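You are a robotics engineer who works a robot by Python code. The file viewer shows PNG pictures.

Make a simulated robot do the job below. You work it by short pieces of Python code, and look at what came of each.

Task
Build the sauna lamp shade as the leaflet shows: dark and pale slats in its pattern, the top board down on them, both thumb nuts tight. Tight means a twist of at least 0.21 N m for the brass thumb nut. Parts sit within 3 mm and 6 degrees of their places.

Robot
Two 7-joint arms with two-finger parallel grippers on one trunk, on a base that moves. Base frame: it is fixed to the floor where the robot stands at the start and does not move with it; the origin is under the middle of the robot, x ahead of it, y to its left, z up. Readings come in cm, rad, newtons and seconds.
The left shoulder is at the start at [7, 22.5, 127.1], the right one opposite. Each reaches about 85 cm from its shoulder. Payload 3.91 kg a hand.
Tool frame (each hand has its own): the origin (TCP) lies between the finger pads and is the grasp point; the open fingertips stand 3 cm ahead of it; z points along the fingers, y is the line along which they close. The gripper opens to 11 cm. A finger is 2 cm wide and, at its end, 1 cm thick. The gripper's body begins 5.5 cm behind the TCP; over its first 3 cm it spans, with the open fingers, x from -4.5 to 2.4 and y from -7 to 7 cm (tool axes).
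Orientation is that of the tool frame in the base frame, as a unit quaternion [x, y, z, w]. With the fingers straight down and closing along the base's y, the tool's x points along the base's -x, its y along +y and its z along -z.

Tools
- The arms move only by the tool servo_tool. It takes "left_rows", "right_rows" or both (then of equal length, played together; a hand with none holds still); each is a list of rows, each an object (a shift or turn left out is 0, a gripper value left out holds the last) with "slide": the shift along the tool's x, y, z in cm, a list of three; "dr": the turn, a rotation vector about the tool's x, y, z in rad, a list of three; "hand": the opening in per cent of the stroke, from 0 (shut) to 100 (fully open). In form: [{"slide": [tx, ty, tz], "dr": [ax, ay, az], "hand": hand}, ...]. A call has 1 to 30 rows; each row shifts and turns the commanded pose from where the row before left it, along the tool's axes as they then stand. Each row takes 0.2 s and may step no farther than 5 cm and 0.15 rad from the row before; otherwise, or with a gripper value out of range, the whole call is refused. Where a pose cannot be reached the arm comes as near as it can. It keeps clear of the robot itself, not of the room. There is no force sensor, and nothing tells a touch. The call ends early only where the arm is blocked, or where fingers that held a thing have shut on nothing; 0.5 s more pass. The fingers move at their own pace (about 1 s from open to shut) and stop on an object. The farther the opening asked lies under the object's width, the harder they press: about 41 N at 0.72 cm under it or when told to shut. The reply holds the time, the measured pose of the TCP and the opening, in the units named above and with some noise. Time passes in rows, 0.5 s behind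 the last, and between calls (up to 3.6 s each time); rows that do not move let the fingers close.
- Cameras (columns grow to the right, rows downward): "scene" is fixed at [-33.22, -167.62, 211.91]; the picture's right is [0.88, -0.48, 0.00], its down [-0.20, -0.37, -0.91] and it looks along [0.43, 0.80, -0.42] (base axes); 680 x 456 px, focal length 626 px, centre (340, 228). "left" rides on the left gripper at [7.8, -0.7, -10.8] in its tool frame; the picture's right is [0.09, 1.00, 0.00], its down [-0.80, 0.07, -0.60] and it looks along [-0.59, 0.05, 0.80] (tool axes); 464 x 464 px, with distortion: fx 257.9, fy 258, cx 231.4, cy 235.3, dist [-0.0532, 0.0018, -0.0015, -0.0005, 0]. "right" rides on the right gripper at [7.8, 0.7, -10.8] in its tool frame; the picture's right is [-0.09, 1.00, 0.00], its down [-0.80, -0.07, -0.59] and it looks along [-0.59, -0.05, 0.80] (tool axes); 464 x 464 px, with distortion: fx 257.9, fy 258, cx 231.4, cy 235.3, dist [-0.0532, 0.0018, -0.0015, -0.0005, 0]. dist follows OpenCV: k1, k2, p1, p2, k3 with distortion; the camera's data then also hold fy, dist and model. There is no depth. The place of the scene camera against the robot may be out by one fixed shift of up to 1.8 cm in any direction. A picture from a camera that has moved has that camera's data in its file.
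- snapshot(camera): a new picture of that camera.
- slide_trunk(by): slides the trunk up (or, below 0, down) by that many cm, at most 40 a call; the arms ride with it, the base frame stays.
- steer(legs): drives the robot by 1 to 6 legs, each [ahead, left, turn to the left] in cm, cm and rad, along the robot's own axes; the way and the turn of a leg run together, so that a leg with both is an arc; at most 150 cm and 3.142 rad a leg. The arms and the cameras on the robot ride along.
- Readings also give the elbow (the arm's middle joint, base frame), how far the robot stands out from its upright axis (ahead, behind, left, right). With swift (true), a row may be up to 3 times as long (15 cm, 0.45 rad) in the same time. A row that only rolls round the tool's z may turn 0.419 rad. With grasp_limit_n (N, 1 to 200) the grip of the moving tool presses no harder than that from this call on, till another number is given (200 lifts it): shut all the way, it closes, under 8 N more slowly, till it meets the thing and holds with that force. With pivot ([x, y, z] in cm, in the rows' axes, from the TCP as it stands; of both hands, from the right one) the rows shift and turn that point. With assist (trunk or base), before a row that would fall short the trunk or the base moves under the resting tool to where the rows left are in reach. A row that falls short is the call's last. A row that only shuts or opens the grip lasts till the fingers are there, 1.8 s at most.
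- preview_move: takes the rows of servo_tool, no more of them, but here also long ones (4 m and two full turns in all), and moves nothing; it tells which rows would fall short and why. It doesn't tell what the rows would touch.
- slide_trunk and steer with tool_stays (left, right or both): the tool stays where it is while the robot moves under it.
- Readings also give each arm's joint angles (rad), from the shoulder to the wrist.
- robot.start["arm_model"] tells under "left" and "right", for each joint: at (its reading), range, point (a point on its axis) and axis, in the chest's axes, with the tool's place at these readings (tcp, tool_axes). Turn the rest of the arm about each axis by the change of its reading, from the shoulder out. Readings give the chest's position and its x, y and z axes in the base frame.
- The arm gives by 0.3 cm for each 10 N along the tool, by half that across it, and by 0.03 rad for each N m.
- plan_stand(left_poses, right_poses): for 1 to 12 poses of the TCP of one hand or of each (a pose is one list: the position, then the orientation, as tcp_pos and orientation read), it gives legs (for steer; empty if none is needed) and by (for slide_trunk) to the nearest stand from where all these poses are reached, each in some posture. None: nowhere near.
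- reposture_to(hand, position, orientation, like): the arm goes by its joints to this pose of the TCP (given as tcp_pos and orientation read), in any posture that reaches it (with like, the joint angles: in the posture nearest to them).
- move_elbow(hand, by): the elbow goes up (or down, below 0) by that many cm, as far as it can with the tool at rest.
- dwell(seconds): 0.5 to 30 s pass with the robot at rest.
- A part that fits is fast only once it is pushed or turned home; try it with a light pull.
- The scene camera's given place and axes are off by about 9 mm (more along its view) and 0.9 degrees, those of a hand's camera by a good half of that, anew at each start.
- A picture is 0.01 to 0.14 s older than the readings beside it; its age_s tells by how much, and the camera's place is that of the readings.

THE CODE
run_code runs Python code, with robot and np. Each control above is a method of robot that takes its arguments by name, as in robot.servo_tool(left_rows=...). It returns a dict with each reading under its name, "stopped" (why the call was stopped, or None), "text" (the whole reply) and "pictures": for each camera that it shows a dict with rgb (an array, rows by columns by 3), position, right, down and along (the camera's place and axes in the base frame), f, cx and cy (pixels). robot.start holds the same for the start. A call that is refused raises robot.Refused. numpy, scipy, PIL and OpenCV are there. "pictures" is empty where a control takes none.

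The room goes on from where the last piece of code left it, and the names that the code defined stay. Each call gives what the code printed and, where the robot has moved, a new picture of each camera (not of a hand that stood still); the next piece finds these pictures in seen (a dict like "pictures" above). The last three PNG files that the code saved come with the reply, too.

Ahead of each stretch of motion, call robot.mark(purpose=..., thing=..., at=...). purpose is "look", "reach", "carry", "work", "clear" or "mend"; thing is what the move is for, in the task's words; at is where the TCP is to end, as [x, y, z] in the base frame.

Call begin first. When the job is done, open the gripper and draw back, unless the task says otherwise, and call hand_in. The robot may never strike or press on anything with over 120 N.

Request:
begin()

```text
The code runs in /workdir/runs/start0.
time: 0.0
left_tcp_pos: [38.3, 33.69, 120.51]
left_orientation: [0.0, 1.0, -0.002, -0.001]
left_finger_gap: 11.01
left_joint angles: [-0.051, 2.314, 0.34, 2.059, -1.37, 0.757, 2.292]
left_elbow: [10.0, 44.2, 147.92]
right_tcp_pos: [37.47, -0.76, 127.79]
right_orientation: [0.0, 1.0, 0.0, 0.001]
right_finger_gap: 10.99
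right_joint angles: [2.557, 0.239, -1.792, 1.737, -1.461, 0.944, 3.011]
right_elbow: [23.8, -27.71, 151.56]
trunk travel left (down, up): [-76.6, 17.4]
robot x, y, heading: [0.35, -0.07, -0.0]
stands out: [43.5, 26.5, 52.4, 33.5]
chest position: [0.38, 0.13, 127.01]
chest axes: [[1.0, 0.0, -0.003], [0.0, 1.0, -0.0014], [0.003, 0.0014, 1.0]]
at 0 s; pictures: scene, right, left
```

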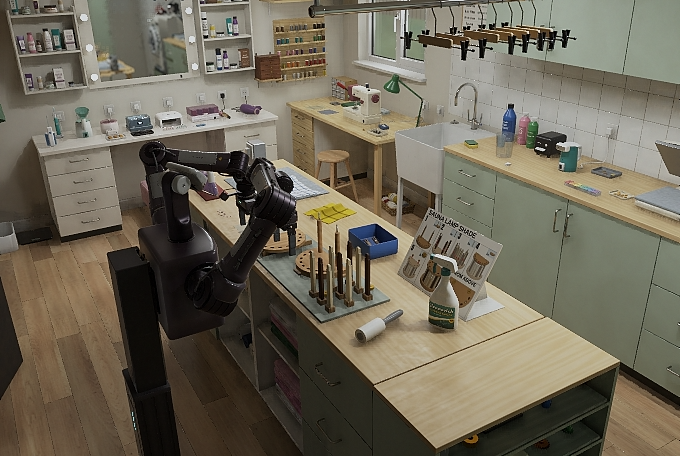

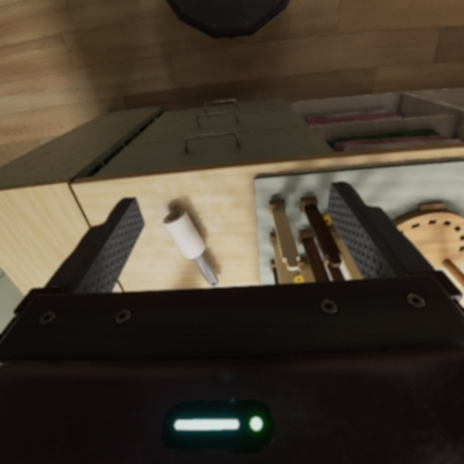

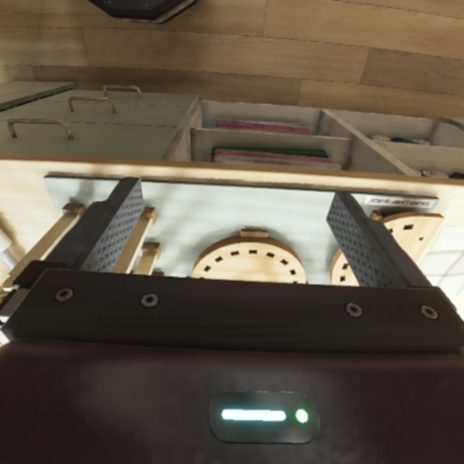

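```python
from PIL import Image
import cv2, json
print(robot.start.keys())
for k,v in robot.start.items():
    if k not in ('pictures','text'): print(k, v)
for c,p in robot.start['pictures'].items():
    print(c, {k:v for k,v in p.items() if k!='rgb'})
def crop(img, box, s, name):
    x0,y0,x1,y1=box
    im=Image.fromarray(np.asarray(img).astype(np.uint8)).crop(box).resize((int((x1-x0)*s),int((y1-y0)*s)),Image.BICUBIC)
    im.save(name)
sc=robot.start['pictures']['scene']['rgb']
crop(sc,(230,170,530,360),4,'a.png')
crop(sc,(385,195,515,335),8,'b.png')
```

```text
dict_keys(['stopped', 'text', 'time', 'left_tcp_pos', 'left_orientation', 'left_finger_gap', 'left_joint angles', 'left_elbow', 'right_tcp_pos', 'right_orientation', 'right_finger_gap', 'right_joint angles', 'right_elbow', 'trunk travel left (down, up)', 'robot x, y, heading', 'stands out', 'chest position', 'chest axes', 'pictures', 'arm_model'])
stopped None
time 0.0
left_tcp_pos [38.3, 33.69, 120.51]
left_orientation [0.0, 1.0, -0.002, -0.001]
left_finger_gap 11.01
left_joint angles [-0.051, 2.314, 0.34, 2.059, -1.37, 0.757, 2.292]
left_elbow [10.0, 44.2, 147.92]
right_tcp_pos [37.47, -0.76, 127.79]
right_orientation [0.0, 1.0, 0.0, 0.001]
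right_finger_gap 10.99
right_joint angles [2.557, 0.239, -1.792, 1.737, -1.461, 0.944, 3.011]
right_elbow [23.8, -27.71, 151.56]
trunk travel left (down, up) [-76.6, 17.4]
robot x, y, heading [0.35, -0.07, -0.0]
stands out [43.5, 26.5, 52.4, 33.5]
chest position [0.38, 0.13, 127.01]
chest axes [[1.0, 0.0, -0.003], [0.0, 1.0, -0.0014], [0.003, 0.0014, 1.0]]
arm_model {'left': {'at': [-0.05131, 2.31378, 0.33964, 2.05862, -1.37043, 0.75817, 2.29197], 'range': [[-1.15192, 2.96706], [-0.40143, 2.56563], [-2.56563, 2.56563], [0.03491, 2.51327], [-1.46608, 1.46608], [-2.00713, 2.00713], [-3.00197, 3.00197]], 'point': [[6.61, 15.32, 0.06], [6.61, 22.32, 0.07], [6.91, 28.94, 6.16], [9.5, 43.93, 20.77], [34.02, 29.52, 18.13], [37.46, 33.4, 12.71], [37.48, 33.41, 7.21]], 'axis': [[0.0, -1.0, -0.0014], [0.9988, 0.0001, -0.0483], [-0.0326, -0.7355, -0.6767], [0.2993, 0.6388, -0.7087], [-0.4759, -0.5439, -0.6912], [-0.7509, 0.6604, -0.0026], [-0.0052, -0.0019, 1.0]], 'slides': [False, False, False, False, False, False, False], 'tcp': [37.55, 33.44, -6.29], 'tool_axes': [[-1.0, 0.0002, -0.0052], [0.0002, 1.0, 0.0019], [0.0052, 0.0019, -1.0]]}, 'right': {'at': [2.55691, 0.23981, -1.79228, 1.7366, -1.46084, 0.94352, 3.01104], 'range': [[-1.15192, 2.96706], [-0.40143, 2.56563], [-2.56563, 2.56563], [0.03491, 2.51327], [-1.46608, 1.46608], [-2.00713, 2.00713], [-3.00197, 3.00197]], 'point': [[6.61, -15.68, 0.02], [6.61, -22.68, 0.01], [11.42, -24.83, 7.31], [23.24, -27.94, 24.5], [30.62, -0.34, 24.39], [36.67, -1.12, 20.02], [36.7, -1.11, 14.52]], 'axis': [[0.0, -1.0, -0.0014], [0.8356, 0.0008, -0.5493], [0.5336, -0.2386, 0.8114], [-0.7865, 0.2125, 0.5798], [0.5776, -0.0789, 0.8125], [0.1308, 0.9914, 0.0033], [0.0053, 0.0026, -1.0]], 'slides': [False, False, False, False, False, False, False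], 'tcp': [36.77, -1.07, 1.02], 'tool_axes': [[-1.0, 0.0007, -0.0053], [0.0007, 1.0, 0.0026], [0.0053, 0.0026, -1.0]]}}
scene {'position': array([ -33.22, -167.62,  211.91]), 'right': array([ 0.8783, -0.4781,  0.    ]), 'down': array([-0.2007, -0.3687, -0.9076]), 'along': array([ 0.434 ,  0.7971, -0.4198]), 'f': 626.4, 'cx': 340.0, 'cy': 228.0, 'age_s': 0.016}
right {'position': array([2.9810e+01, 1.2000e-01, 1.3865e+02]), 'right': array([ 8.910e-02,  9.961e-01, -5.000e-04]), 'down': array([ 0.8013, -0.0713,  0.5941]), 'along': array([ 0.5916, -0.0533, -0.8044]), 'f': 257.9, 'cx': 231.4, 'cy': 235.3, 'fy': 258.0, 'dist': array([-0.0532,  0.0018, -0.0015, -0.0005,  0.    ]), 'model': 'radial', 'age_s': 0.044}
left {'position': array([ 30.56,  32.99, 131.26]), 'right': array([-8.90e-02,  9.96e-01,  2.00e-04]), 'down': array([0.8016, 0.0715, 0.5935]), 'along': array([ 0.5911,  0.053 , -0.8049]), 'f': 257.9, 'cx': 231.4, 'cy': 235.3, 'fy': 258.0, 'dist': array([-0.0532,  0.0018, -0.0015, -0.0005,  0.    ]), 'model': 'radial', 'age_s': 0.041}
at 0 s; pictures: a.png, b.png
```

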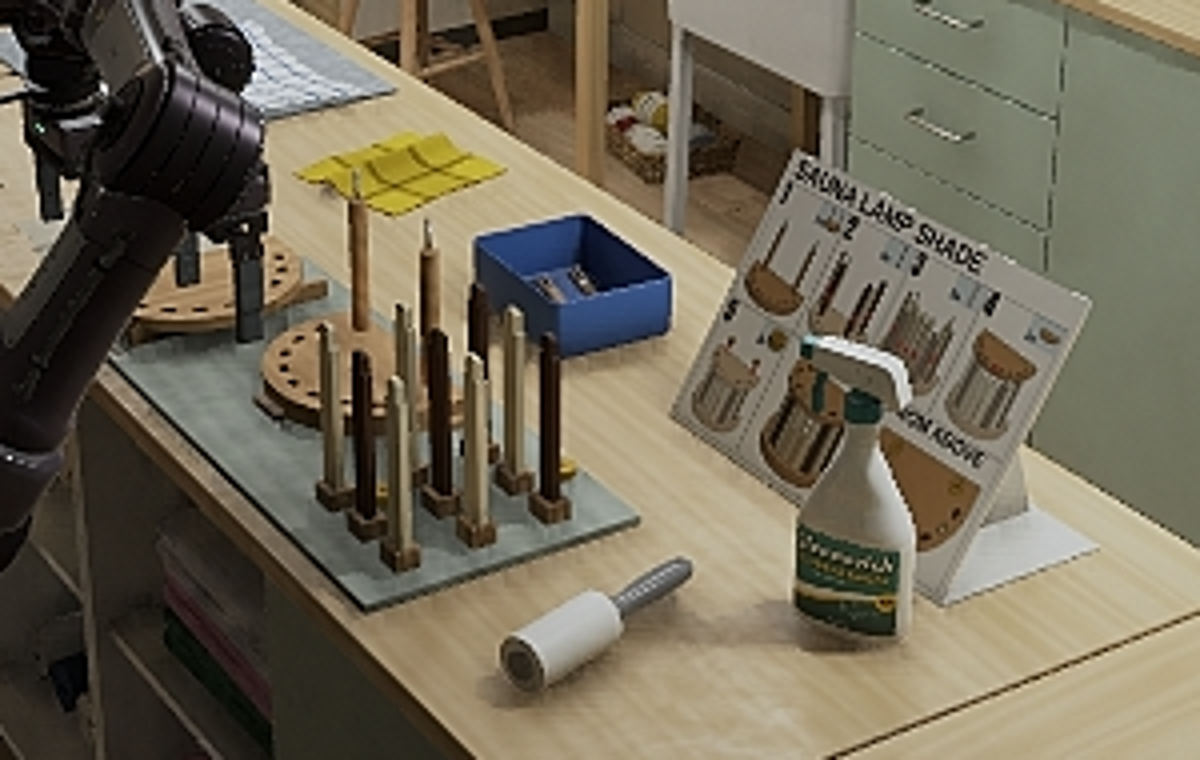

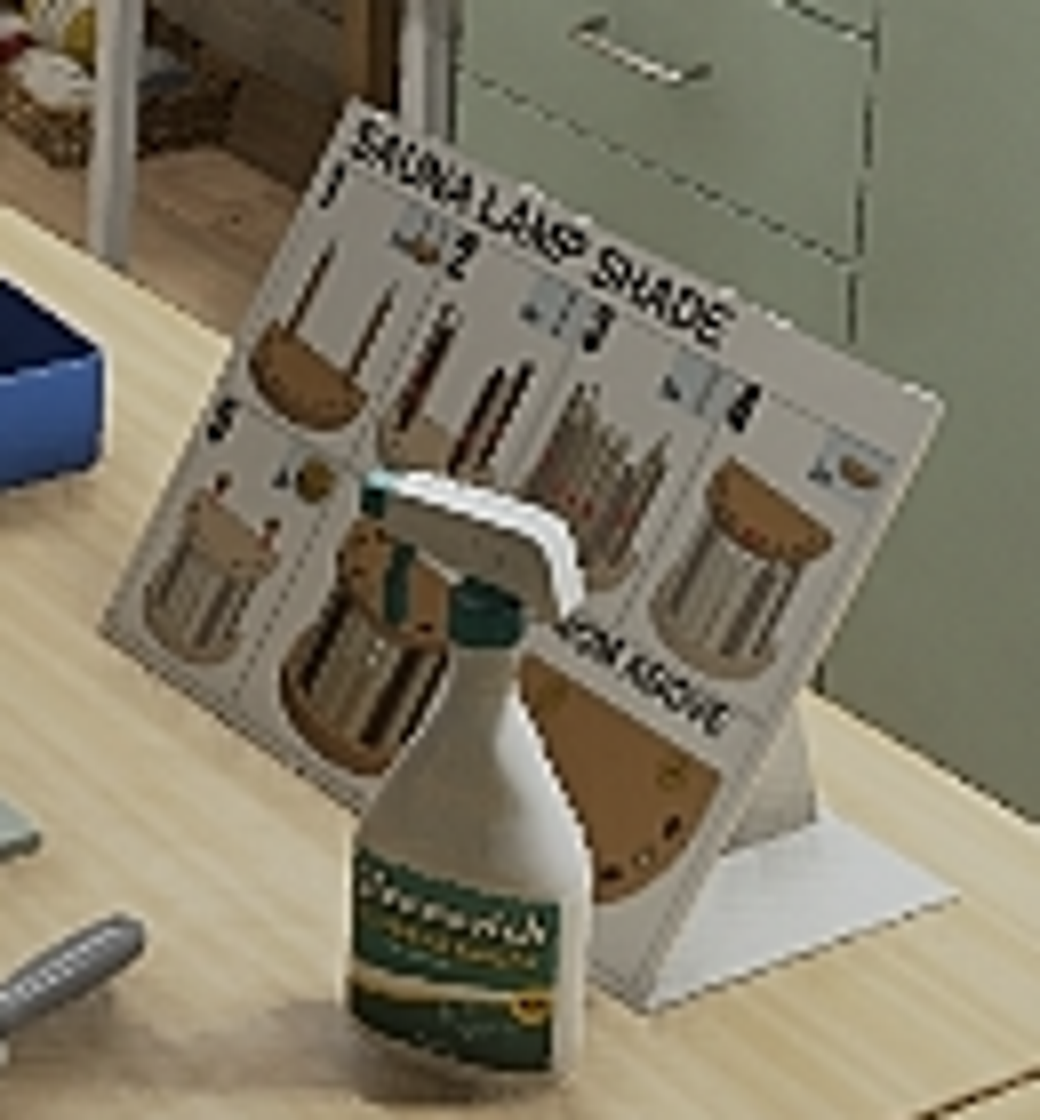

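```python
from scipy.spatial.transform import Rotation as Rot, Slerp
from scipy.optimize import least_squares
np.set_printoptions(precision=3,suppress=True,linewidth=150)
def camR(p): return np.stack([p['right'],p['down'],p['along']],1).astype(float)
def Kd(p):
    K=np.array([[p['f'],0,p['cx']],[0,p.get('fy',p['f']),p['cy']],[0,0,1.]])
    return K,np.array(p.get('dist',np.zeros(5)),float)
def ray(p,uv):
    K,d=Kd(p)
    xy=cv2.undistortPoints(np.array(uv,float).reshape(1,1,2),K,d).ravel()
    v=camR(p)@np.array([xy[0],xy[1],1.]); return np.array(p['position'],float),v/np.linalg.norm(v)
def proj(p,X):
    X=np.atleast_2d(np.array(X,float)); K,d=Kd(p)
    Xc=(X-np.array(p['position']))@camR(p)
    return cv2.projectPoints(Xc.reshape(-1,1,3),np.zeros(3),np.zeros(3),K,d)[0].reshape(-1,2)
def onz(p,uv,z):
    o,v=ray(p,uv); return o+v*(z-o[2])/v[2]
def tri(obs):
    A=np.zeros((3,3));b=np.zeros(3);rs=[]
    for p,uv in obs:
        o,v=ray(p,uv);M=np.eye(3)-np.outer(v,v);A+=M;b+=M@o;rs.append((o,M))
    X=np.linalg.solve(A,b); return X,[round(float(np.linalg.norm(M@(X-o))),2) for o,M in rs]
S0=robot.start['pictures']['scene'];R0=robot.start['pictures']['right'];L0=robot.start['pictures']['left']
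# mat near-right corner
print(tri([(S0,(321,322)),(R0,(255,177))]), tri([(R0,(255,177)),(L0,(44,177))]))
crop(R0['rgb'],(232,150,464,320),5,'a.png')
crop(L0['rgb'],(0,150,464,320),3,'b.png')
```

```text
(array([52.501,  3.208, 86.463]), [0.52, 0.52]) (array([50.742,  2.844, 91.273]), [0.16, 0.16])
at 0 s; pictures: a.png, b.png
```

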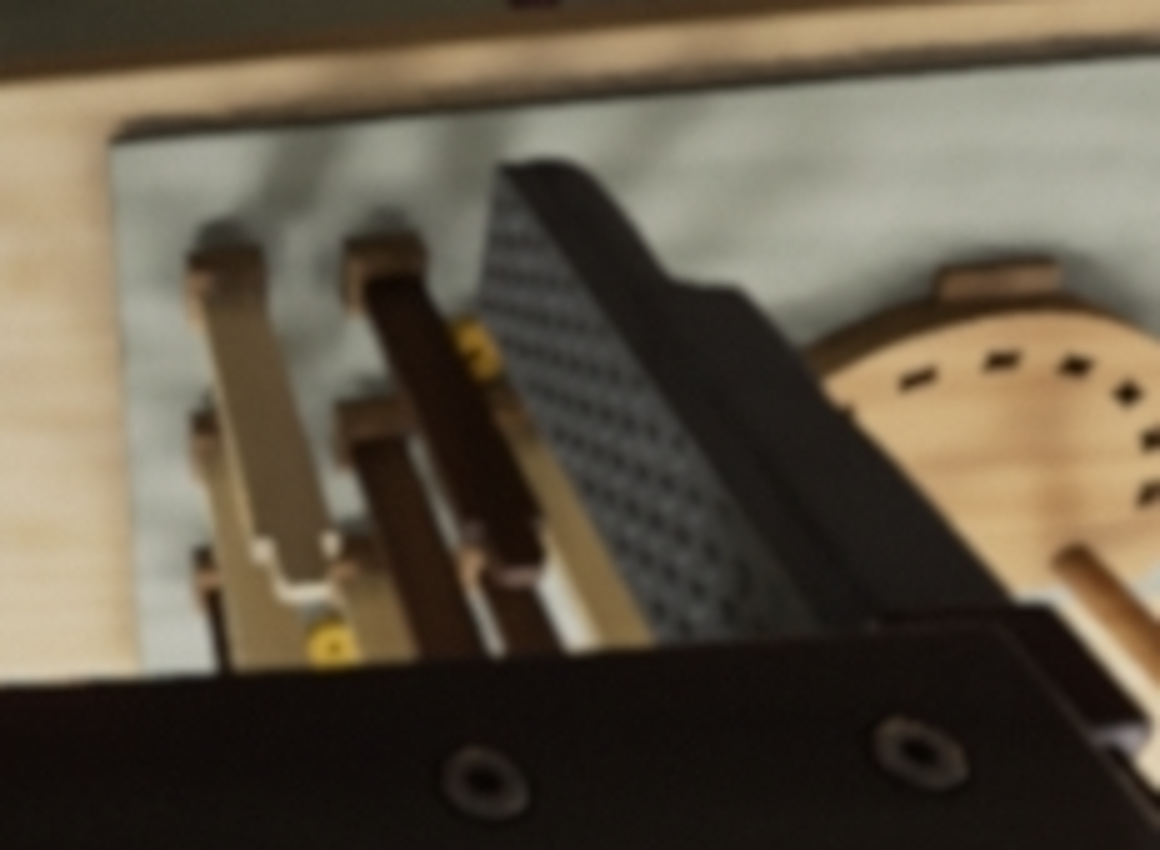

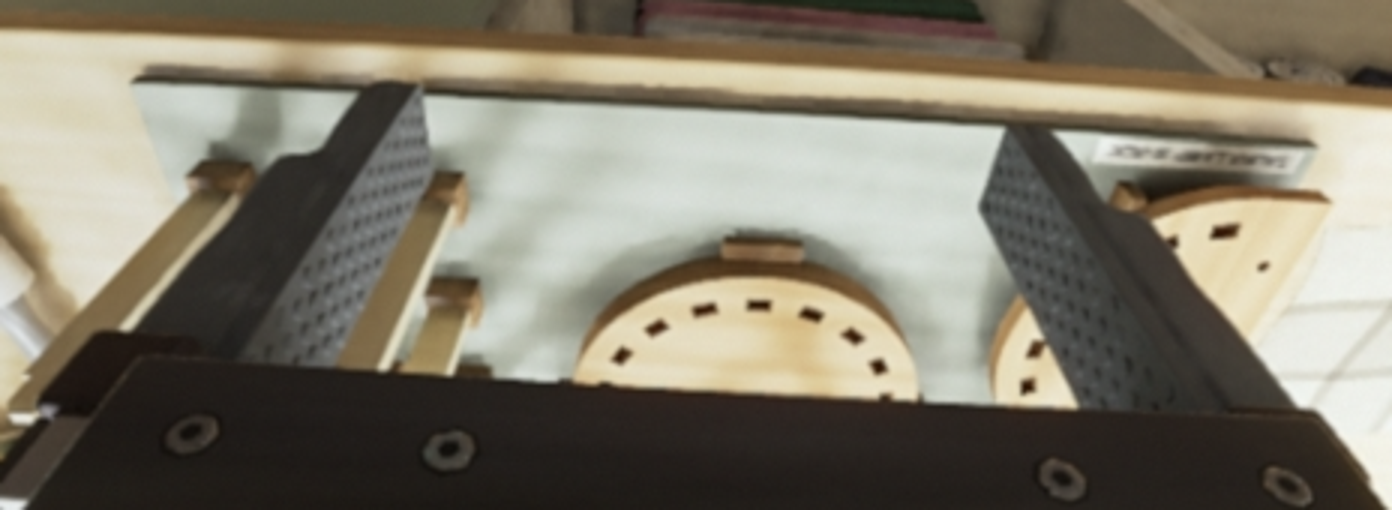

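```python
print(proj(S0,[50.74,2.84,91.27]))
off=proj(S0,[50.74,2.84,91.27])[0]-np.array([321,322])
def sz(uv,z): return onz(S0,np.array(uv)+off,z)
def c4(x,y): return (230+x/4,170+y/4)
for n,uv,z in [('mat far right',c4(640,520),91),('leaf L',c4(672,415),90.5),('leaf R',c4(943,603),90.5),('bottle',c4(855,630),90.5),('bin',c4(560,355),90.5),('roller',c4(560,650),92),
  ('h1',c4(400,548),94),('h2',c4(366,517),94),('h3',c4(335,487),94),('h4',c4(477,523),94),('h5',c4(551,500),94),('h6',c4(441,494),94),('h7',c4(514,470),94),('post L',c4(361,328),94),('nut',c4(567,465),92)]:
    print(n,sz(uv,z))
for n,uv,z in [('matL',(438,199),91.2),('hole mid',(253,251.5),94),('top corner',(443,217),94),('top hole',(421,238.5),94)]:
    print(n,onz(L0,uv,z))
print(onz(R0,(446,262),94))
```

```text
[[318.213 311.705]]
mat far right [80.857  4.47  91.   ]
leaf L [95.633 21.538 90.5  ]
leaf R [ 97.358 -20.219  90.5  ]
bottle [ 87.733 -20.01   90.5  ]
bin [92.557 38.843 90.5  ]
roller [ 62.048 -12.233  92.   ]
h1 [56.245  6.384 94.   ]
h2 [56.032 12.793 94.   ]
h3 [55.976 19.185 94.   ]
h4 [64.532  6.927 94.   ]
h5 [72.68   7.302 94.   ]
h6 [64.157 13.223 94.   ]
h7 [72.486 13.928 94.   ]
post L [73.52  48.601 94.   ]
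nut [79.328 15.393 92.   ]
matL [48.58  72.201 91.2  ]
hole mid [61.337 39.834 94.   ]
top corner [50.638 72.468 94.   ]
top hole [55.561 70.867 94.   ]
[75.445 48.599 94.   ]
at 0 s; pictures: none, as the robot has not moved
```

```python
AM=robot.start['arm_model']
def fk_chest(h,q):
    m=AM[h];R=np.eye(3);t=np.zeros(3);pts=[]
    for i in range(7):
        a=np.array(m['axis'][i]);a=a/np.linalg.norm(a);p=np.array(m['point'][i])
        pts.append(R@p+t)
        Ri=Rot.from_rotvec(a*(q[i]-m['at'][i])).as_matrix()
        t=R@(p-Ri@p)+t;R=R@Ri
    return R@np.array(m['tcp'])+t, R@np.array(m['tool_axes']).T, np.array(pts)
def ik(h,pos,Rm,chest,q0,w=0.02):
    m=AM[h];lo,hi=np.array(m['range']).T
    q0=np.clip(q0,lo+1e-3,hi-1e-3)
    def f(q):
        p,R,_=fk_chest(h,q)
        return np.r_[p+chest-pos,30*Rot.from_matrix(R@Rm.T).as_rotvec(),w*(q-q0), 0.05*((2*q-lo-hi)/(hi-lo))**5]
    s=least_squares(f,q0,bounds=(lo,hi),max_nfev=60)
    return s.x,np.linalg.norm(s.fun[:6]),np.min(np.minimum(s.x-lo,hi-s.x))
RD=np.array([[-1,0,0],[0,1,0],[0,0,-1.]])
def Rz(d): return Rot.from_euler('z',d,degrees=True).as_matrix()
def Ry(d): return Rot.from_euler('y',d,degrees=True).as_matrix()
def Rx(d): return Rot.from_euler('x',d,degrees=True).as_matrix()
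def down(yaw,tilt=0): return Rz(yaw)@Ry(-tilt)@RD   # tilt>0: fingers swing away from the camera side
print(down(0,45))
rng=np.random.default_rng(0)
def sols(h,pos,Rm,chest,n=14):
    lo,hi=np.array(AM[h]['range']).T;out=[]
    for i in range(n):
        q,e,mg=ik(h,np.array(pos,float),Rm,np.array(chest,float),rng.uniform(lo,hi),w=0.002)
        if e<0.1: out.append((round(mg,2),q,fk_chest(h,q)[2][3]+chest))
    return sorted(out,key=lambda a:-a[0])
import time;t=time.time()
for cz in (127,143):
  for yaw in (0,90,-90):
    print(cz,yaw)
    for s in sols('right',[64,13,110],down(yaw),[14,38,cz],10)[:4]: print('  ',s)
print(time.time()-t)
```

```text
[[-0.707  0.     0.707]
 [ 0.     1.     0.   ]
 [-0.707  0.    -0.707]]
127 0
   (np.float64(0.18), array([ 2.282,  0.687, -2.29 ,  1.706, -1.281,  0.496,  2.466]), array([ 39.732,  -2.552, 141.807]))
   (np.float64(0.09), array([-0.822,  2.479,  0.792,  1.716, -1.23 ,  0.525,  2.485]), array([ 39.479,  -2.027, 142.727]))
127 90
   (np.float64(0.2), array([ 2.29 ,  0.682, -2.303,  1.708, -1.27 ,  0.502,  0.899]), array([ 39.682,  -2.439, 142.007]))
   (np.float64(0.08), array([-0.814,  2.485,  0.779,  1.718, -1.219,  0.531,  0.919]), array([ 39.427,  -1.897, 142.932]))
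   (np.float64(0.08), array([-0.814,  2.485,  0.779,  1.718, -1.219,  0.531,  0.919]), array([ 39.428,  -1.9  , 142.926]))
127 -90
143 0
   (np.float64(0.22), array([ 1.714,  0.778, -2.   ,  1.611, -1.242,  0.09 ,  2.396]), array([ 43.131,  -4.449, 145.457]))
   (np.float64(0.22), array([ 1.705,  0.781, -1.987,  1.609, -1.249,  0.085,  2.392]), array([ 43.106,  -4.498, 145.284]))
   (np.float64(0.21), array([ 1.692,  0.785, -1.967,  1.607, -1.26 ,  0.076,  2.387]), array([ 43.066,  -4.573, 145.01 ]))
   (np.float64(0.0), array([-1.148,  2.515,  0.698,  1.671, -0.933,  0.282,  2.555]), array([ 44.057,  -1.237, 151.957]))
143 90
   (np.float64(0.28), array([ 1.776,  0.757, -2.093,  1.623, -1.187,  0.131,  0.852]), array([ 43.325,  -4.018, 146.76 ]))
   (np.float64(0.28), array([ 1.776,  0.757, -2.093,  1.623, -1.187,  0.131,  0.852]), array([ 43.326,  -4.017, 146.762]))
   (np.float64(0.22), array([ 1.706,  0.781, -1.988,  1.609, -1.249,  0.085,  0.822]), array([ 43.112,  -4.489, 145.298]))
   (np.float64(0.2), array([ 1.691,  0.785, -1.966,  1.606, -1.261,  0.075,  0.816]), array([ 43.067,  -4.573, 144.986]))
143 -90
   (np.float64(0.29), array([ 1.788,  0.752, -2.111,  1.626, -1.176,  0.138, -2.284]), array([ 43.356,  -3.93 , 147.015]))
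2.2764549255371094
at 0 s; pictures: none, as the robot has not moved
```

```python
print('table edge',onz(R0,(150,176),90.3),onz(R0,(440,149),90.3),onz(L0,(20,159),90.3),onz(L0,(440,181),90.3))
print('cabinet foot',onz(R0,(230,101),0),onz(L0,(230,99),0),'base',onz(R0,(228,37),20))
qr=np.array([1.776,0.757,-2.093,1.623,-1.187,0.131,0.852])
P=[([56,6,108],90),([56,6,118],90),([73,7,108],90),([56,19,118],90),([61,40,110],90),([69,49,110],15),([69,31,110],165),([69,49,118],15),([79,15,94],90),([60,16,94],90),([74,49,116],90),([74,31,116],90)]
for ch in ([17,34,142],[17,34,134],[17,38,134],[17,38,127],[14,38,134]):
    out=[]
    for p,y in P:
        q,e,mg=ik('right',np.array(p,float),down(y),np.array(ch,float),qr,w=0.002)
        out.append(round(float(mg),2) if e<0.1 else 'X%.1f'%e)
    print(ch,out)
```

```text
table edge [ 49.217 -18.026  90.3  ] [48.349 39.016 90.3  ] [48.026 -1.017 90.3  ] [45.532 71.425 90.3  ]
cabinet foot [50.758 -2.493  0.   ] [49.581 34.09   0.   ] base [25.724 -0.818 20.   ]
[17, 34, 142] [0.23, 0.14, 0.28, 0.29, 0.34, 'X1.6', 0.33, 'X1.3', 0.31, 0.4, 'X3.6', 0.29]
[17, 34, 134] [0.16, 0.09, 0.24, 0.27, 0.35, 'X1.3', 0.33, 'X1.6', 0.3, 0.33, 'X3.6', 0.29]
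[17, 38, 134] [0.11, 0.03, 0.22, 0.22, 0.37, 0.08, 0.32, 0.05, 0.3, 0.32, 'X1.3', 0.27]
[17, 38, 127] [0.05, 0.0, 0.18, 0.18, 0.33, 0.06, 0.31, 0.0, 0.27, 0.28, 'X1.5', 0.26]
[14, 38, 134] [0.14, 0.07, 0.22, 0.23, 0.36, 'X0.3', 0.3, 'X0.5', 0.23, 0.33, 'X2.5', 0.26]
at 0 s; pictures: none, as the robot has not moved
```

```python
for ch in ([16,42,140],[16,45,140],[16,48,140],[18,42,140],[18,45,140],[16,45,133]):
    out=[]
    for p,y in P:
        q,e,mg=ik('right',np.array(p,float),down(y),np.array(ch,float),qr,w=0.002)
        out.append(round(float(mg),2) if e<0.1 else 'X%.1f'%e)
        if p==[56,6,118]: qq=q
    print(ch,out,qq)
```

```text
[16, 42, 140] [0.16, 0.03, 0.25, 0.2, 0.36, 0.21, 0.31, 0.2, 0.27, 0.38, 0.03, 0.28] [ 2.412  1.224 -2.409  2.009 -1.439  0.221  0.685]
[16, 45, 140] [0.14, 0.0, 0.24, 0.16, 0.33, 0.24, 0.3, 0.25, 0.21, 0.38, 0.16, 0.27] [ 2.474  1.274 -2.474  1.952 -1.466  0.207  0.577]
[16, 48, 140] [0.13, 'X0.3', 0.24, 0.12, 0.34, 0.24, 0.29, 0.26, 0.12, 0.39, 0.27, 0.26] [ 2.545  1.294 -2.566  1.882 -1.466  0.206  0.476]
[18, 42, 140] [0.14, 0.0, 0.25, 0.19, 0.35, 0.22, 0.32, 0.24, 0.34, 0.38, 0.11, 0.29] [ 2.501  1.282 -2.474  2.082 -1.466  0.205  0.699]
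[18, 45, 140] [0.12, 'X0.7', 0.24, 0.15, 0.35, 0.24, 0.31, 0.24, 0.35, 0.38, 0.22, 0.28] [ 2.568  1.303 -2.566  2.013 -1.466  0.198  0.598]
[16, 45, 133] [0.02, 'X2.2', 0.19, 0.12, 0.32, 0.25, 0.29, 0.25, 0.28, 0.3, 0.13, 0.25] [ 2.657  1.111 -2.566  1.916 -1.466  0.392  0.602]
at 0 s; pictures: none, as the robot has not moved
```

```python
robot.mark(purpose='reach',thing='lamp shade parts on the mat',at=[53,40,141])
r=robot.slide_trunk(by=13);print(r['text'])
r=robot.steer(legs=[[15.6,41,0]]);print(r['text'])
print(r['pictures'].keys())
```

```text
time: 2.1
left_tcp_pos: [38.48, 33.75, 133.37]
left_orientation: [0.0, 1.0, -0.002, -0.001]
left_finger_gap: 11.01
left_joint angles: [-0.054, 2.313, 0.339, 2.058, -1.368, 0.757, 2.292]
left_elbow: [10.01, 44.15, 160.74]
right_tcp_pos: [37.55, -0.64, 140.72]
right_orientation: [0.0, 1.0, -0.001, 0.0]
right_finger_gap: 10.99
right_joint angles: [2.555, 0.239, -1.791, 1.737, -1.463, 0.944, 3.011]
right_elbow: [23.82, -27.75, 164.56]
trunk travel left (down, up): [-89.6, 4.4]
robot x, y, heading: [0.35, -0.07, -0.0]
stands out: [43.7, 26.5, 52.5, 33.5]
chest position: [0.65, 0.22, 140.05]
chest axes: [[1.0, 0.0, -0.0034], [0.0, 1.0, -0.0014], [0.0034, 0.0014, 1.0]]
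time: 5.6
left_tcp_pos: [54.06, 75.06, 133.48]
left_orientation: [0.0, 1.0, -0.003, -0.001]
left_finger_gap: 11.01
left_joint angles: [-0.051, 2.314, 0.339, 2.056, -1.372, 0.759, 2.29]
left_elbow: [25.45, 85.26, 160.53]
right_tcp_pos: [53.25, 40.62, 140.72]
right_orientation: [0.0, 1.0, -0.002, -0.002]
right_finger_gap: 10.99
right_joint angles: [2.557, 0.236, -1.792, 1.735, -1.463, 0.944, 3.011]
right_elbow: [39.02, 13.55, 164.43]
trunk travel left (down, up): [-89.6, 4.4]
robot x, y, heading: [15.48, 41.66, -0.001]
stands out: [43.6, 26.5, 52.6, 33.3]
chest position: [16.26, 41.5, 139.91]
chest axes: [[1.0, -0.0001, -0.0034], [0.0001, 1.0, -0.0022], [0.0034, 0.0022, 1.0]]
dict_keys([])
at 6 s; pictures: scene, right, left
```

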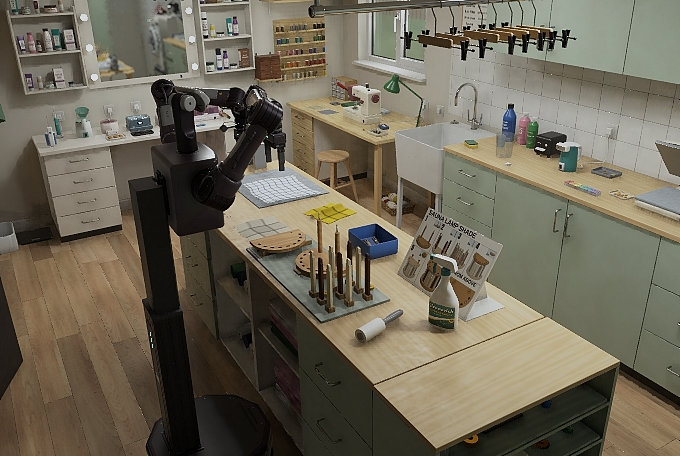

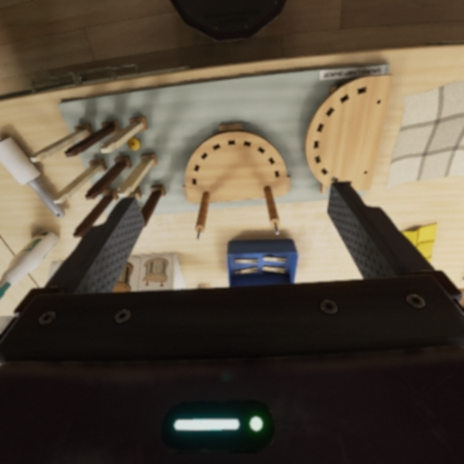

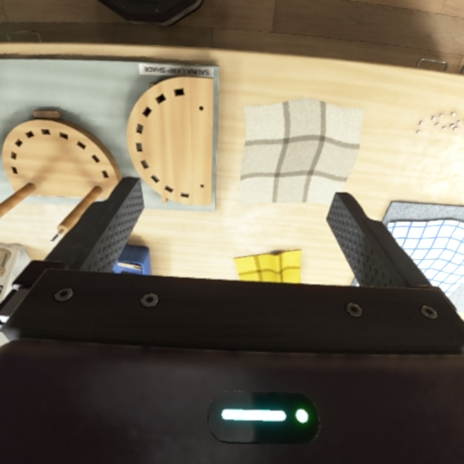

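```python
import pickle
ST={'r':r}
LOG={}
def snap(cam,name=None,n=4):
    rs=[robot.snapshot(camera=cam) for i in range(n)]
    ps=[x['pictures'][cam] for x in rs]
    p=dict(ps[-1]);p['rgb']=np.mean([x['rgb'].astype(np.float32) for x in ps],0)
    for k in ('position','right','down','along'): p[k]=np.mean([x[k] for x in ps],0)
    p['cam']=cam
    if 'right_tcp_pos' in rs[-1]:
        for h in ('left','right'):
            p[h+'_p']=np.mean([x[h+'_tcp_pos'] for x in rs],0)
            p[h+'_R']=Rot.from_quat([x[h+'_orientation'] for x in rs]).mean().as_matrix()
    p['raw']=[{k:v for k,v in x.items() if k!='pictures'} for x in rs]
    p['poss']=np.array([x['position'] for x in ps])
    if name: LOG[name]=p
    return p
R1=snap('right','R1');L1=snap('left','L1');S1=snap('scene','S1')
print(R1['raw'][0]);print(R1['raw'][-1]);print(R1['poss'])
crop(R1['rgb'],(20,50,410,250),4,'a.png')
crop(L1['rgb'],(0,50,240,250),5,'b.png')
crop(S1['rgb'],(240,205,400,330),8,'c.png')
```

```text
{'stopped': None, 'text': 'taken', 'taken': ''}
{'stopped': None, 'text': 'taken', 'taken': ''}
[[ 45.54  41.51 151.76]
 [ 45.54  41.51 151.76]
 [ 45.54  41.51 151.76]
 [ 45.54  41.51 151.76]]
at 6 s; pictures: a.png, b.png, c.png
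```

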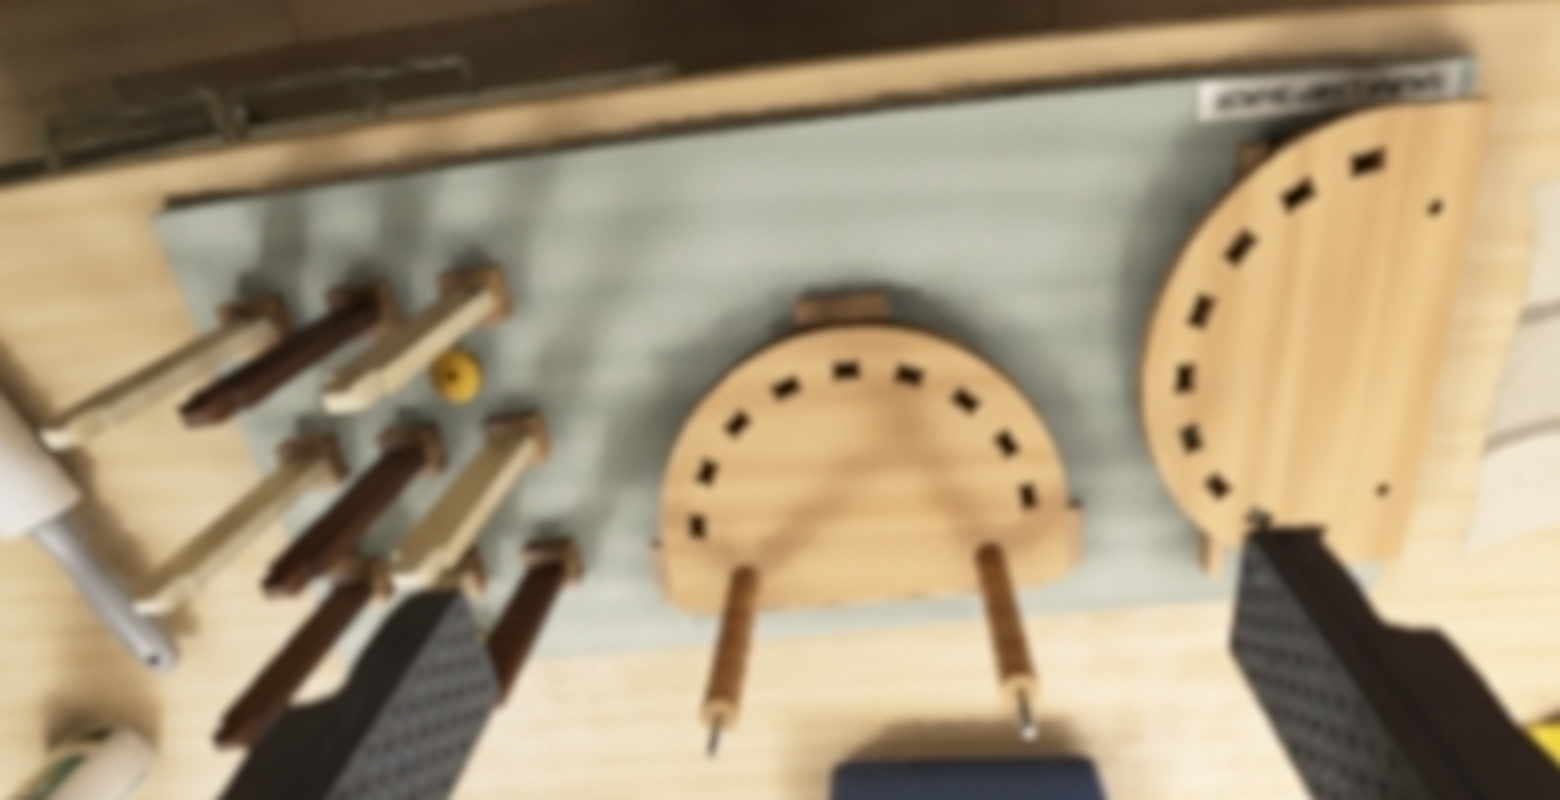

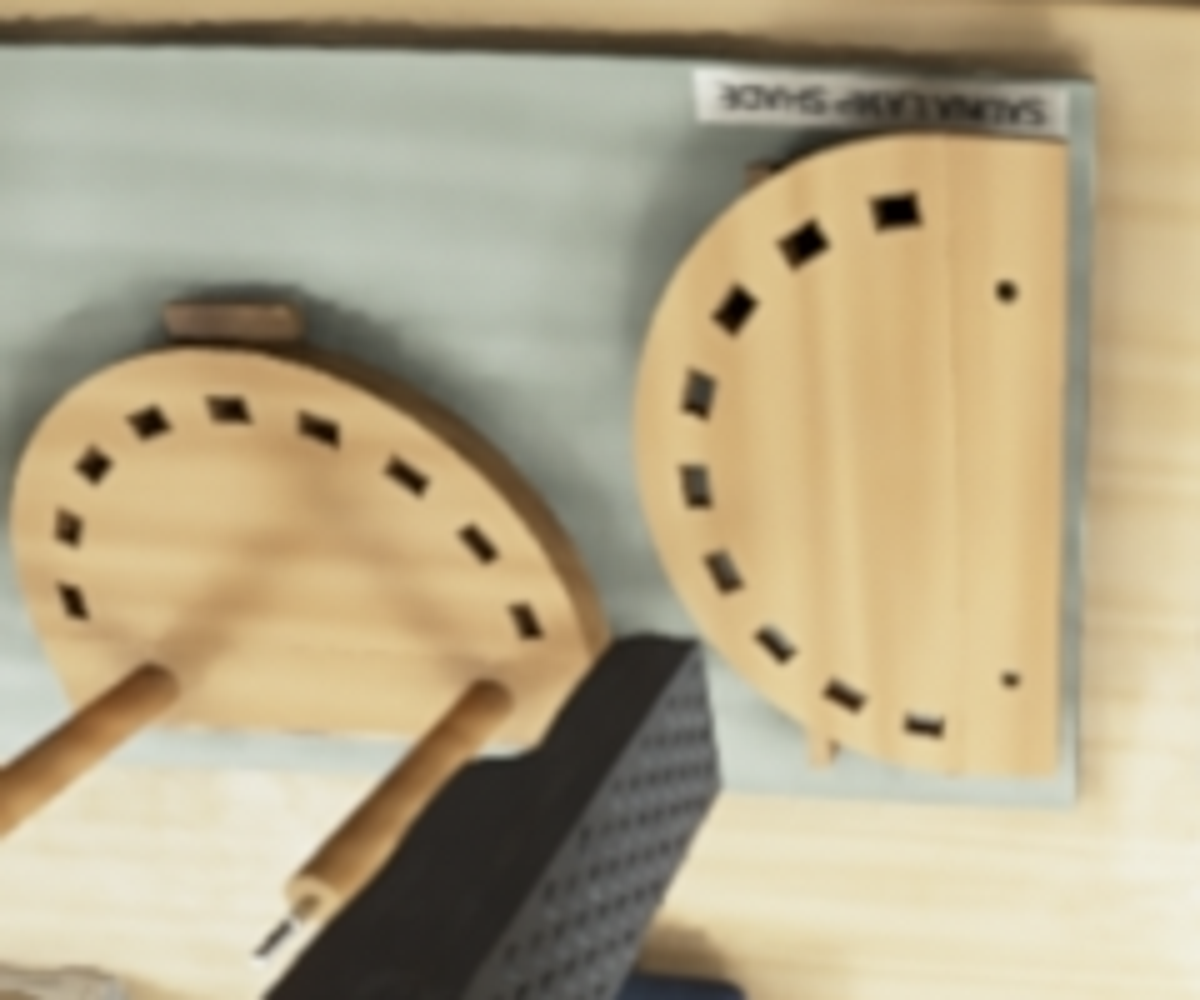

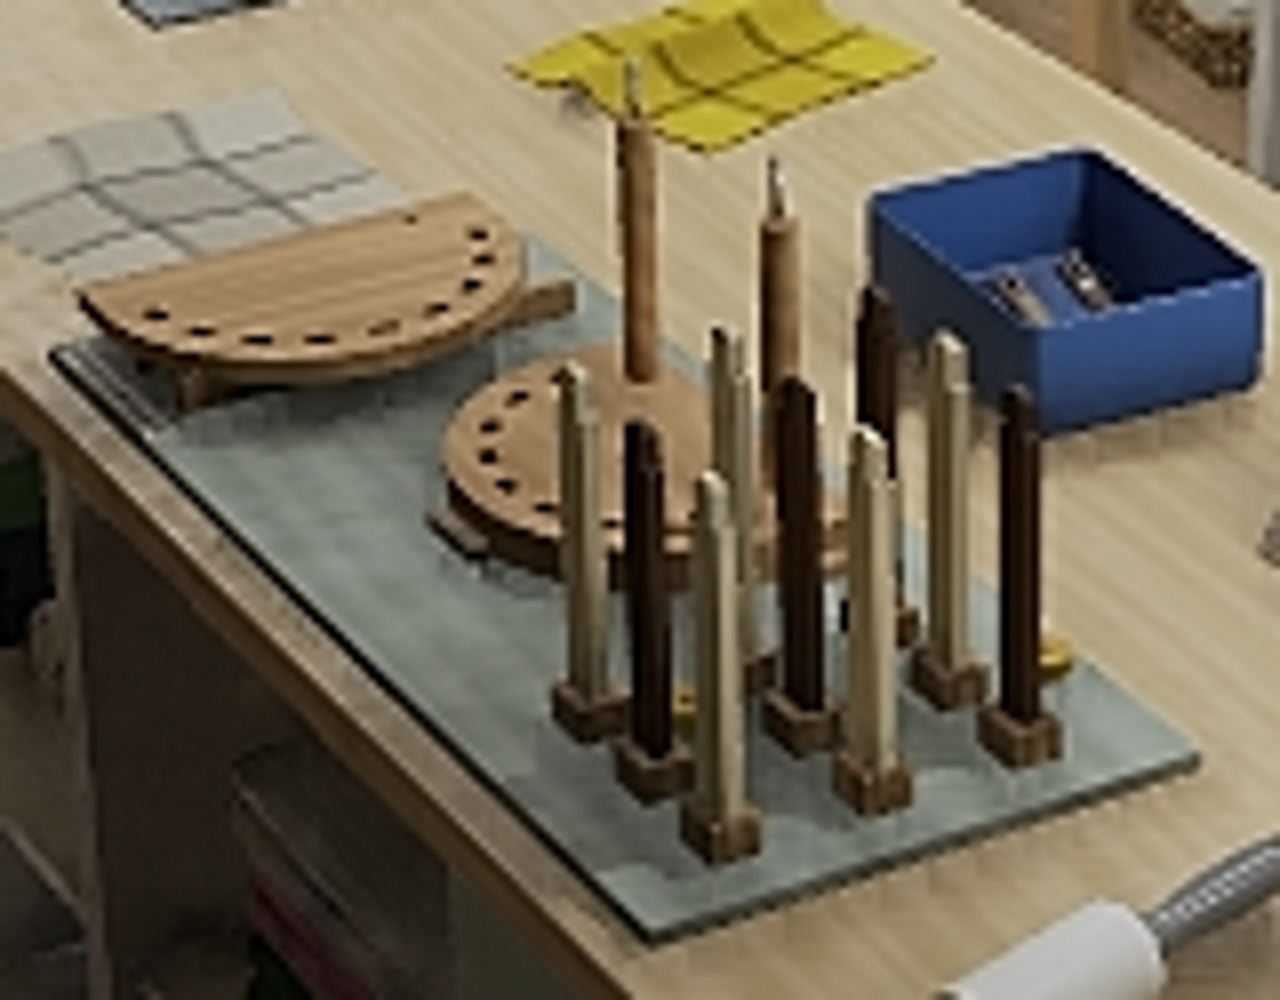

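```python
def rd(r,h): return np.array(r[h+'_tcp_pos'],float),Rot.from_quat(r[h+'_orientation']).as_matrix()
for nm,pp,rr in (('R0',R0,robot.start),('R1',R1,ST['r']),('L0',L0,robot.start),('L1',L1,ST['r'])):
    h='right' if nm[0]=='R' else 'left'
    p,R=rd(rr,h); print(nm,R.T@(pp['position']-p),(R.T@camR(pp)).T.ravel())
CMD={h:rd(ST['r'],h) for h in ('left','right')}
HIST=[]
def path_rows(start,wps,step=4.0,astep=0.13,hand=None,ease=True,n=None,blend=0):
    # polyline through waypoints, evenly timed, eased at the ends
    ps=[start[0]]+[np.array(w[0],float) for w in wps];Rs=[start[1]]+[w[1] for w in wps]
    cost=[max(np.linalg.norm(ps[i+1]-ps[i])/step,Rot.from_matrix(Rs[i].T@Rs[i+1]).magnitude()/astep,1e-6) for i in range(len(wps))]
    T=np.r_[0,np.cumsum(cost)]
    if n is None: n=max(1,int(np.ceil(T[-1]+(1.0 if ease and T[-1]>1.5 else 0))))
    w=np.ones(n)
    if ease and n>=3: w[0]=w[-1]=0.5
    s=np.cumsum(w)/w.sum()*T[-1]
    sl=Slerp(T,Rot.from_matrix(Rs));ps=np.array(ps)
    at=lambda t:np.array([np.interp(t,T,ps[:,k]) for k in range(3)])
    poses=[]
    for t in np.minimum(s,T[-1]):
        b=min(blend,t,T[-1]-t)
        poses.append((np.mean([at(t+d) for d in np.linspace(-b,b,9)],0),sl(t).as_matrix()))
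    return to_rows(start,poses,hand),poses
def to_rows(start,poses,hand=None):
    rows=[];p,R=start
    for i,(p2,R2) in enumerate(poses):
        row={'slide':[float(x) for x in R.T@(p2-p)],'dr':[float(x) for x in Rot.from_matrix(R.T@R2).as_rotvec()]}
        if hand is not None and i==0: row['hand']=float(hand)
        rows.append(row);p,R=p2,R2
    return rows
def report(r,hs):
    for h in hs:
        p,R=rd(r,h);c=CMD[h]
        print(h,'tcp',p,'err',p-c[0],'rot err',np.degrees(Rot.from_matrix(R@c[1].T).as_rotvec()).round(2),'gap',r[h+'_finger_gap'],'q',r[h+'_joint angles'])
    print(' t',r['time'],'chest',r['chest position'],'stopped',r['stopped'])
def move(h,wps,quiet=False,kw={},**k):
    rows,poses=path_rows(CMD[h],wps,**k)
    r=robot.servo_tool(**{h+'_rows':rows},**kw)
    CMD[h]=poses[-1];ST['r']=r;HIST.append((h,CMD[h],{a:b for a,b in r.items() if a!='pictures'}))
    if not quiet or r['stopped']: report(r,[h])
    if r['stopped']: print(r['text']);CMD[h]=rd(r,h)
    return r
def prev(h,wps,**k):
    rows,poses=path_rows(CMD[h],wps,**k)
    print(len(rows),robot.preview_move(**{h+'_rows':rows})['text'])
prev('right',[([62,24,128],down(0,8)),([80,4,122],down(-10,38))])
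```

```text
R0 [  7.638   0.88  -10.875] [-0.089  0.996  0.001 -0.802 -0.071 -0.592 -0.59  -0.053  0.806]
R1 [  7.754   0.846 -11.013] [-0.089  0.996 -0.002 -0.8   -0.073 -0.596 -0.594 -0.052  0.803]
L0 [  7.761  -0.743 -10.732] [ 0.089  0.996 -0.004 -0.8    0.069 -0.595 -0.593  0.056  0.803]
L1 [  7.821  -0.814 -10.71 ] [ 0.087  0.996 -0.003 -0.801  0.068 -0.595 -0.592  0.054  0.804]
14 every row is in reach
at 6 s; pictures: scene
```

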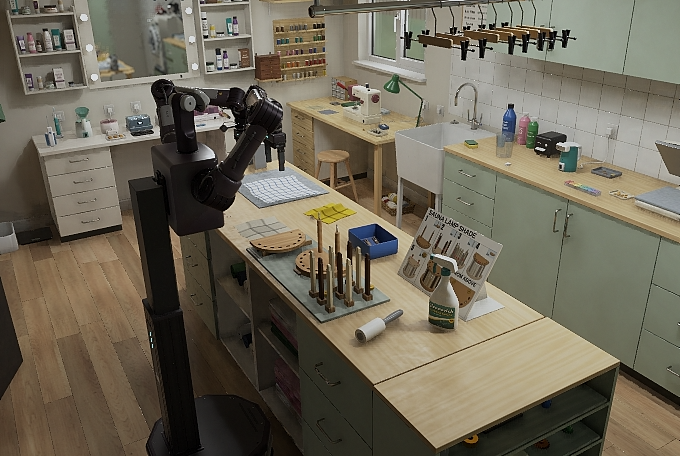

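```python
def snap(cam,name=None,n=4):
    ps=[robot.snapshot(camera=cam)['pictures'][cam] for i in range(n)]
    p=dict(ps[-1]);p['rgb']=np.mean([x['rgb'].astype(np.float32) for x in ps],0);p['cam']=cam
    if cam!='scene': p['cmd']=CMD[cam];p['meas']=rd(ST['r'],cam);p['gap']=ST['r'][cam+'_finger_gap']
    if name: LOG[name]=p
    return p
robot.mark(purpose='look',thing='leaflet',at=[80,4,122])
move('right',[([60,28,126],down(0,0))])
R2=snap('right','R2');L2=snap('left','L2')
move('right',[([80,4,122],down(-10,38))])
R3=snap('right','R3',8);L3=snap('left','L3')
for p in (L1,L2,L3): print(p['position'],np.round(camR(p).T.ravel(),4).tolist())
crop(R2['rgb'],(0,30,464,300),3,'a.png')
Image.fromarray(R3['rgb'].astype(np.uint8)[:300][::-1,::-1]).resize((464*3,900),Image.BICUBIC).save('b.png')
```

```text
right tcp [ 59.94  27.74 126.28] err [-0.06 -0.26  0.28] rot err [ 0.23  0.   -0.11] gap 10.99 q [2.363, 0.559, -2.117, 1.95, -1.243, 0.572, 2.876]
 t 8.2 chest [16.1, 41.34, 140.0] stopped None
right tcp [ 79.84   3.94 122.05] err [-0.16 -0.06  0.05] rot err [ 0.34 -0.1   0.17] gap 10.99 q [2.035, 1.04, -2.094, 1.606, -0.934, -0.209, 2.269]
 t 11.1 chest [16.2, 41.05, 140.05] stopped None
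[ 46.26  74.31 144.21] [-0.0873, 0.9962, -0.0027, 0.8022, 0.0719, 0.5927, 0.5906, 0.0496, -0.8054]
[ 46.    74.07 144.29] [-0.0858, 0.9963, -0.0015, 0.8021, 0.07, 0.5931, 0.591, 0.0497, -0.8051]
[ 46.05  74.   144.36] [-0.0874, 0.9962, -0.0002, 0.8027, 0.0705, 0.5922, 0.59, 0.0515, -0.8058]
at 11 s; pictures: scene, right, left, a.png, b.png
```

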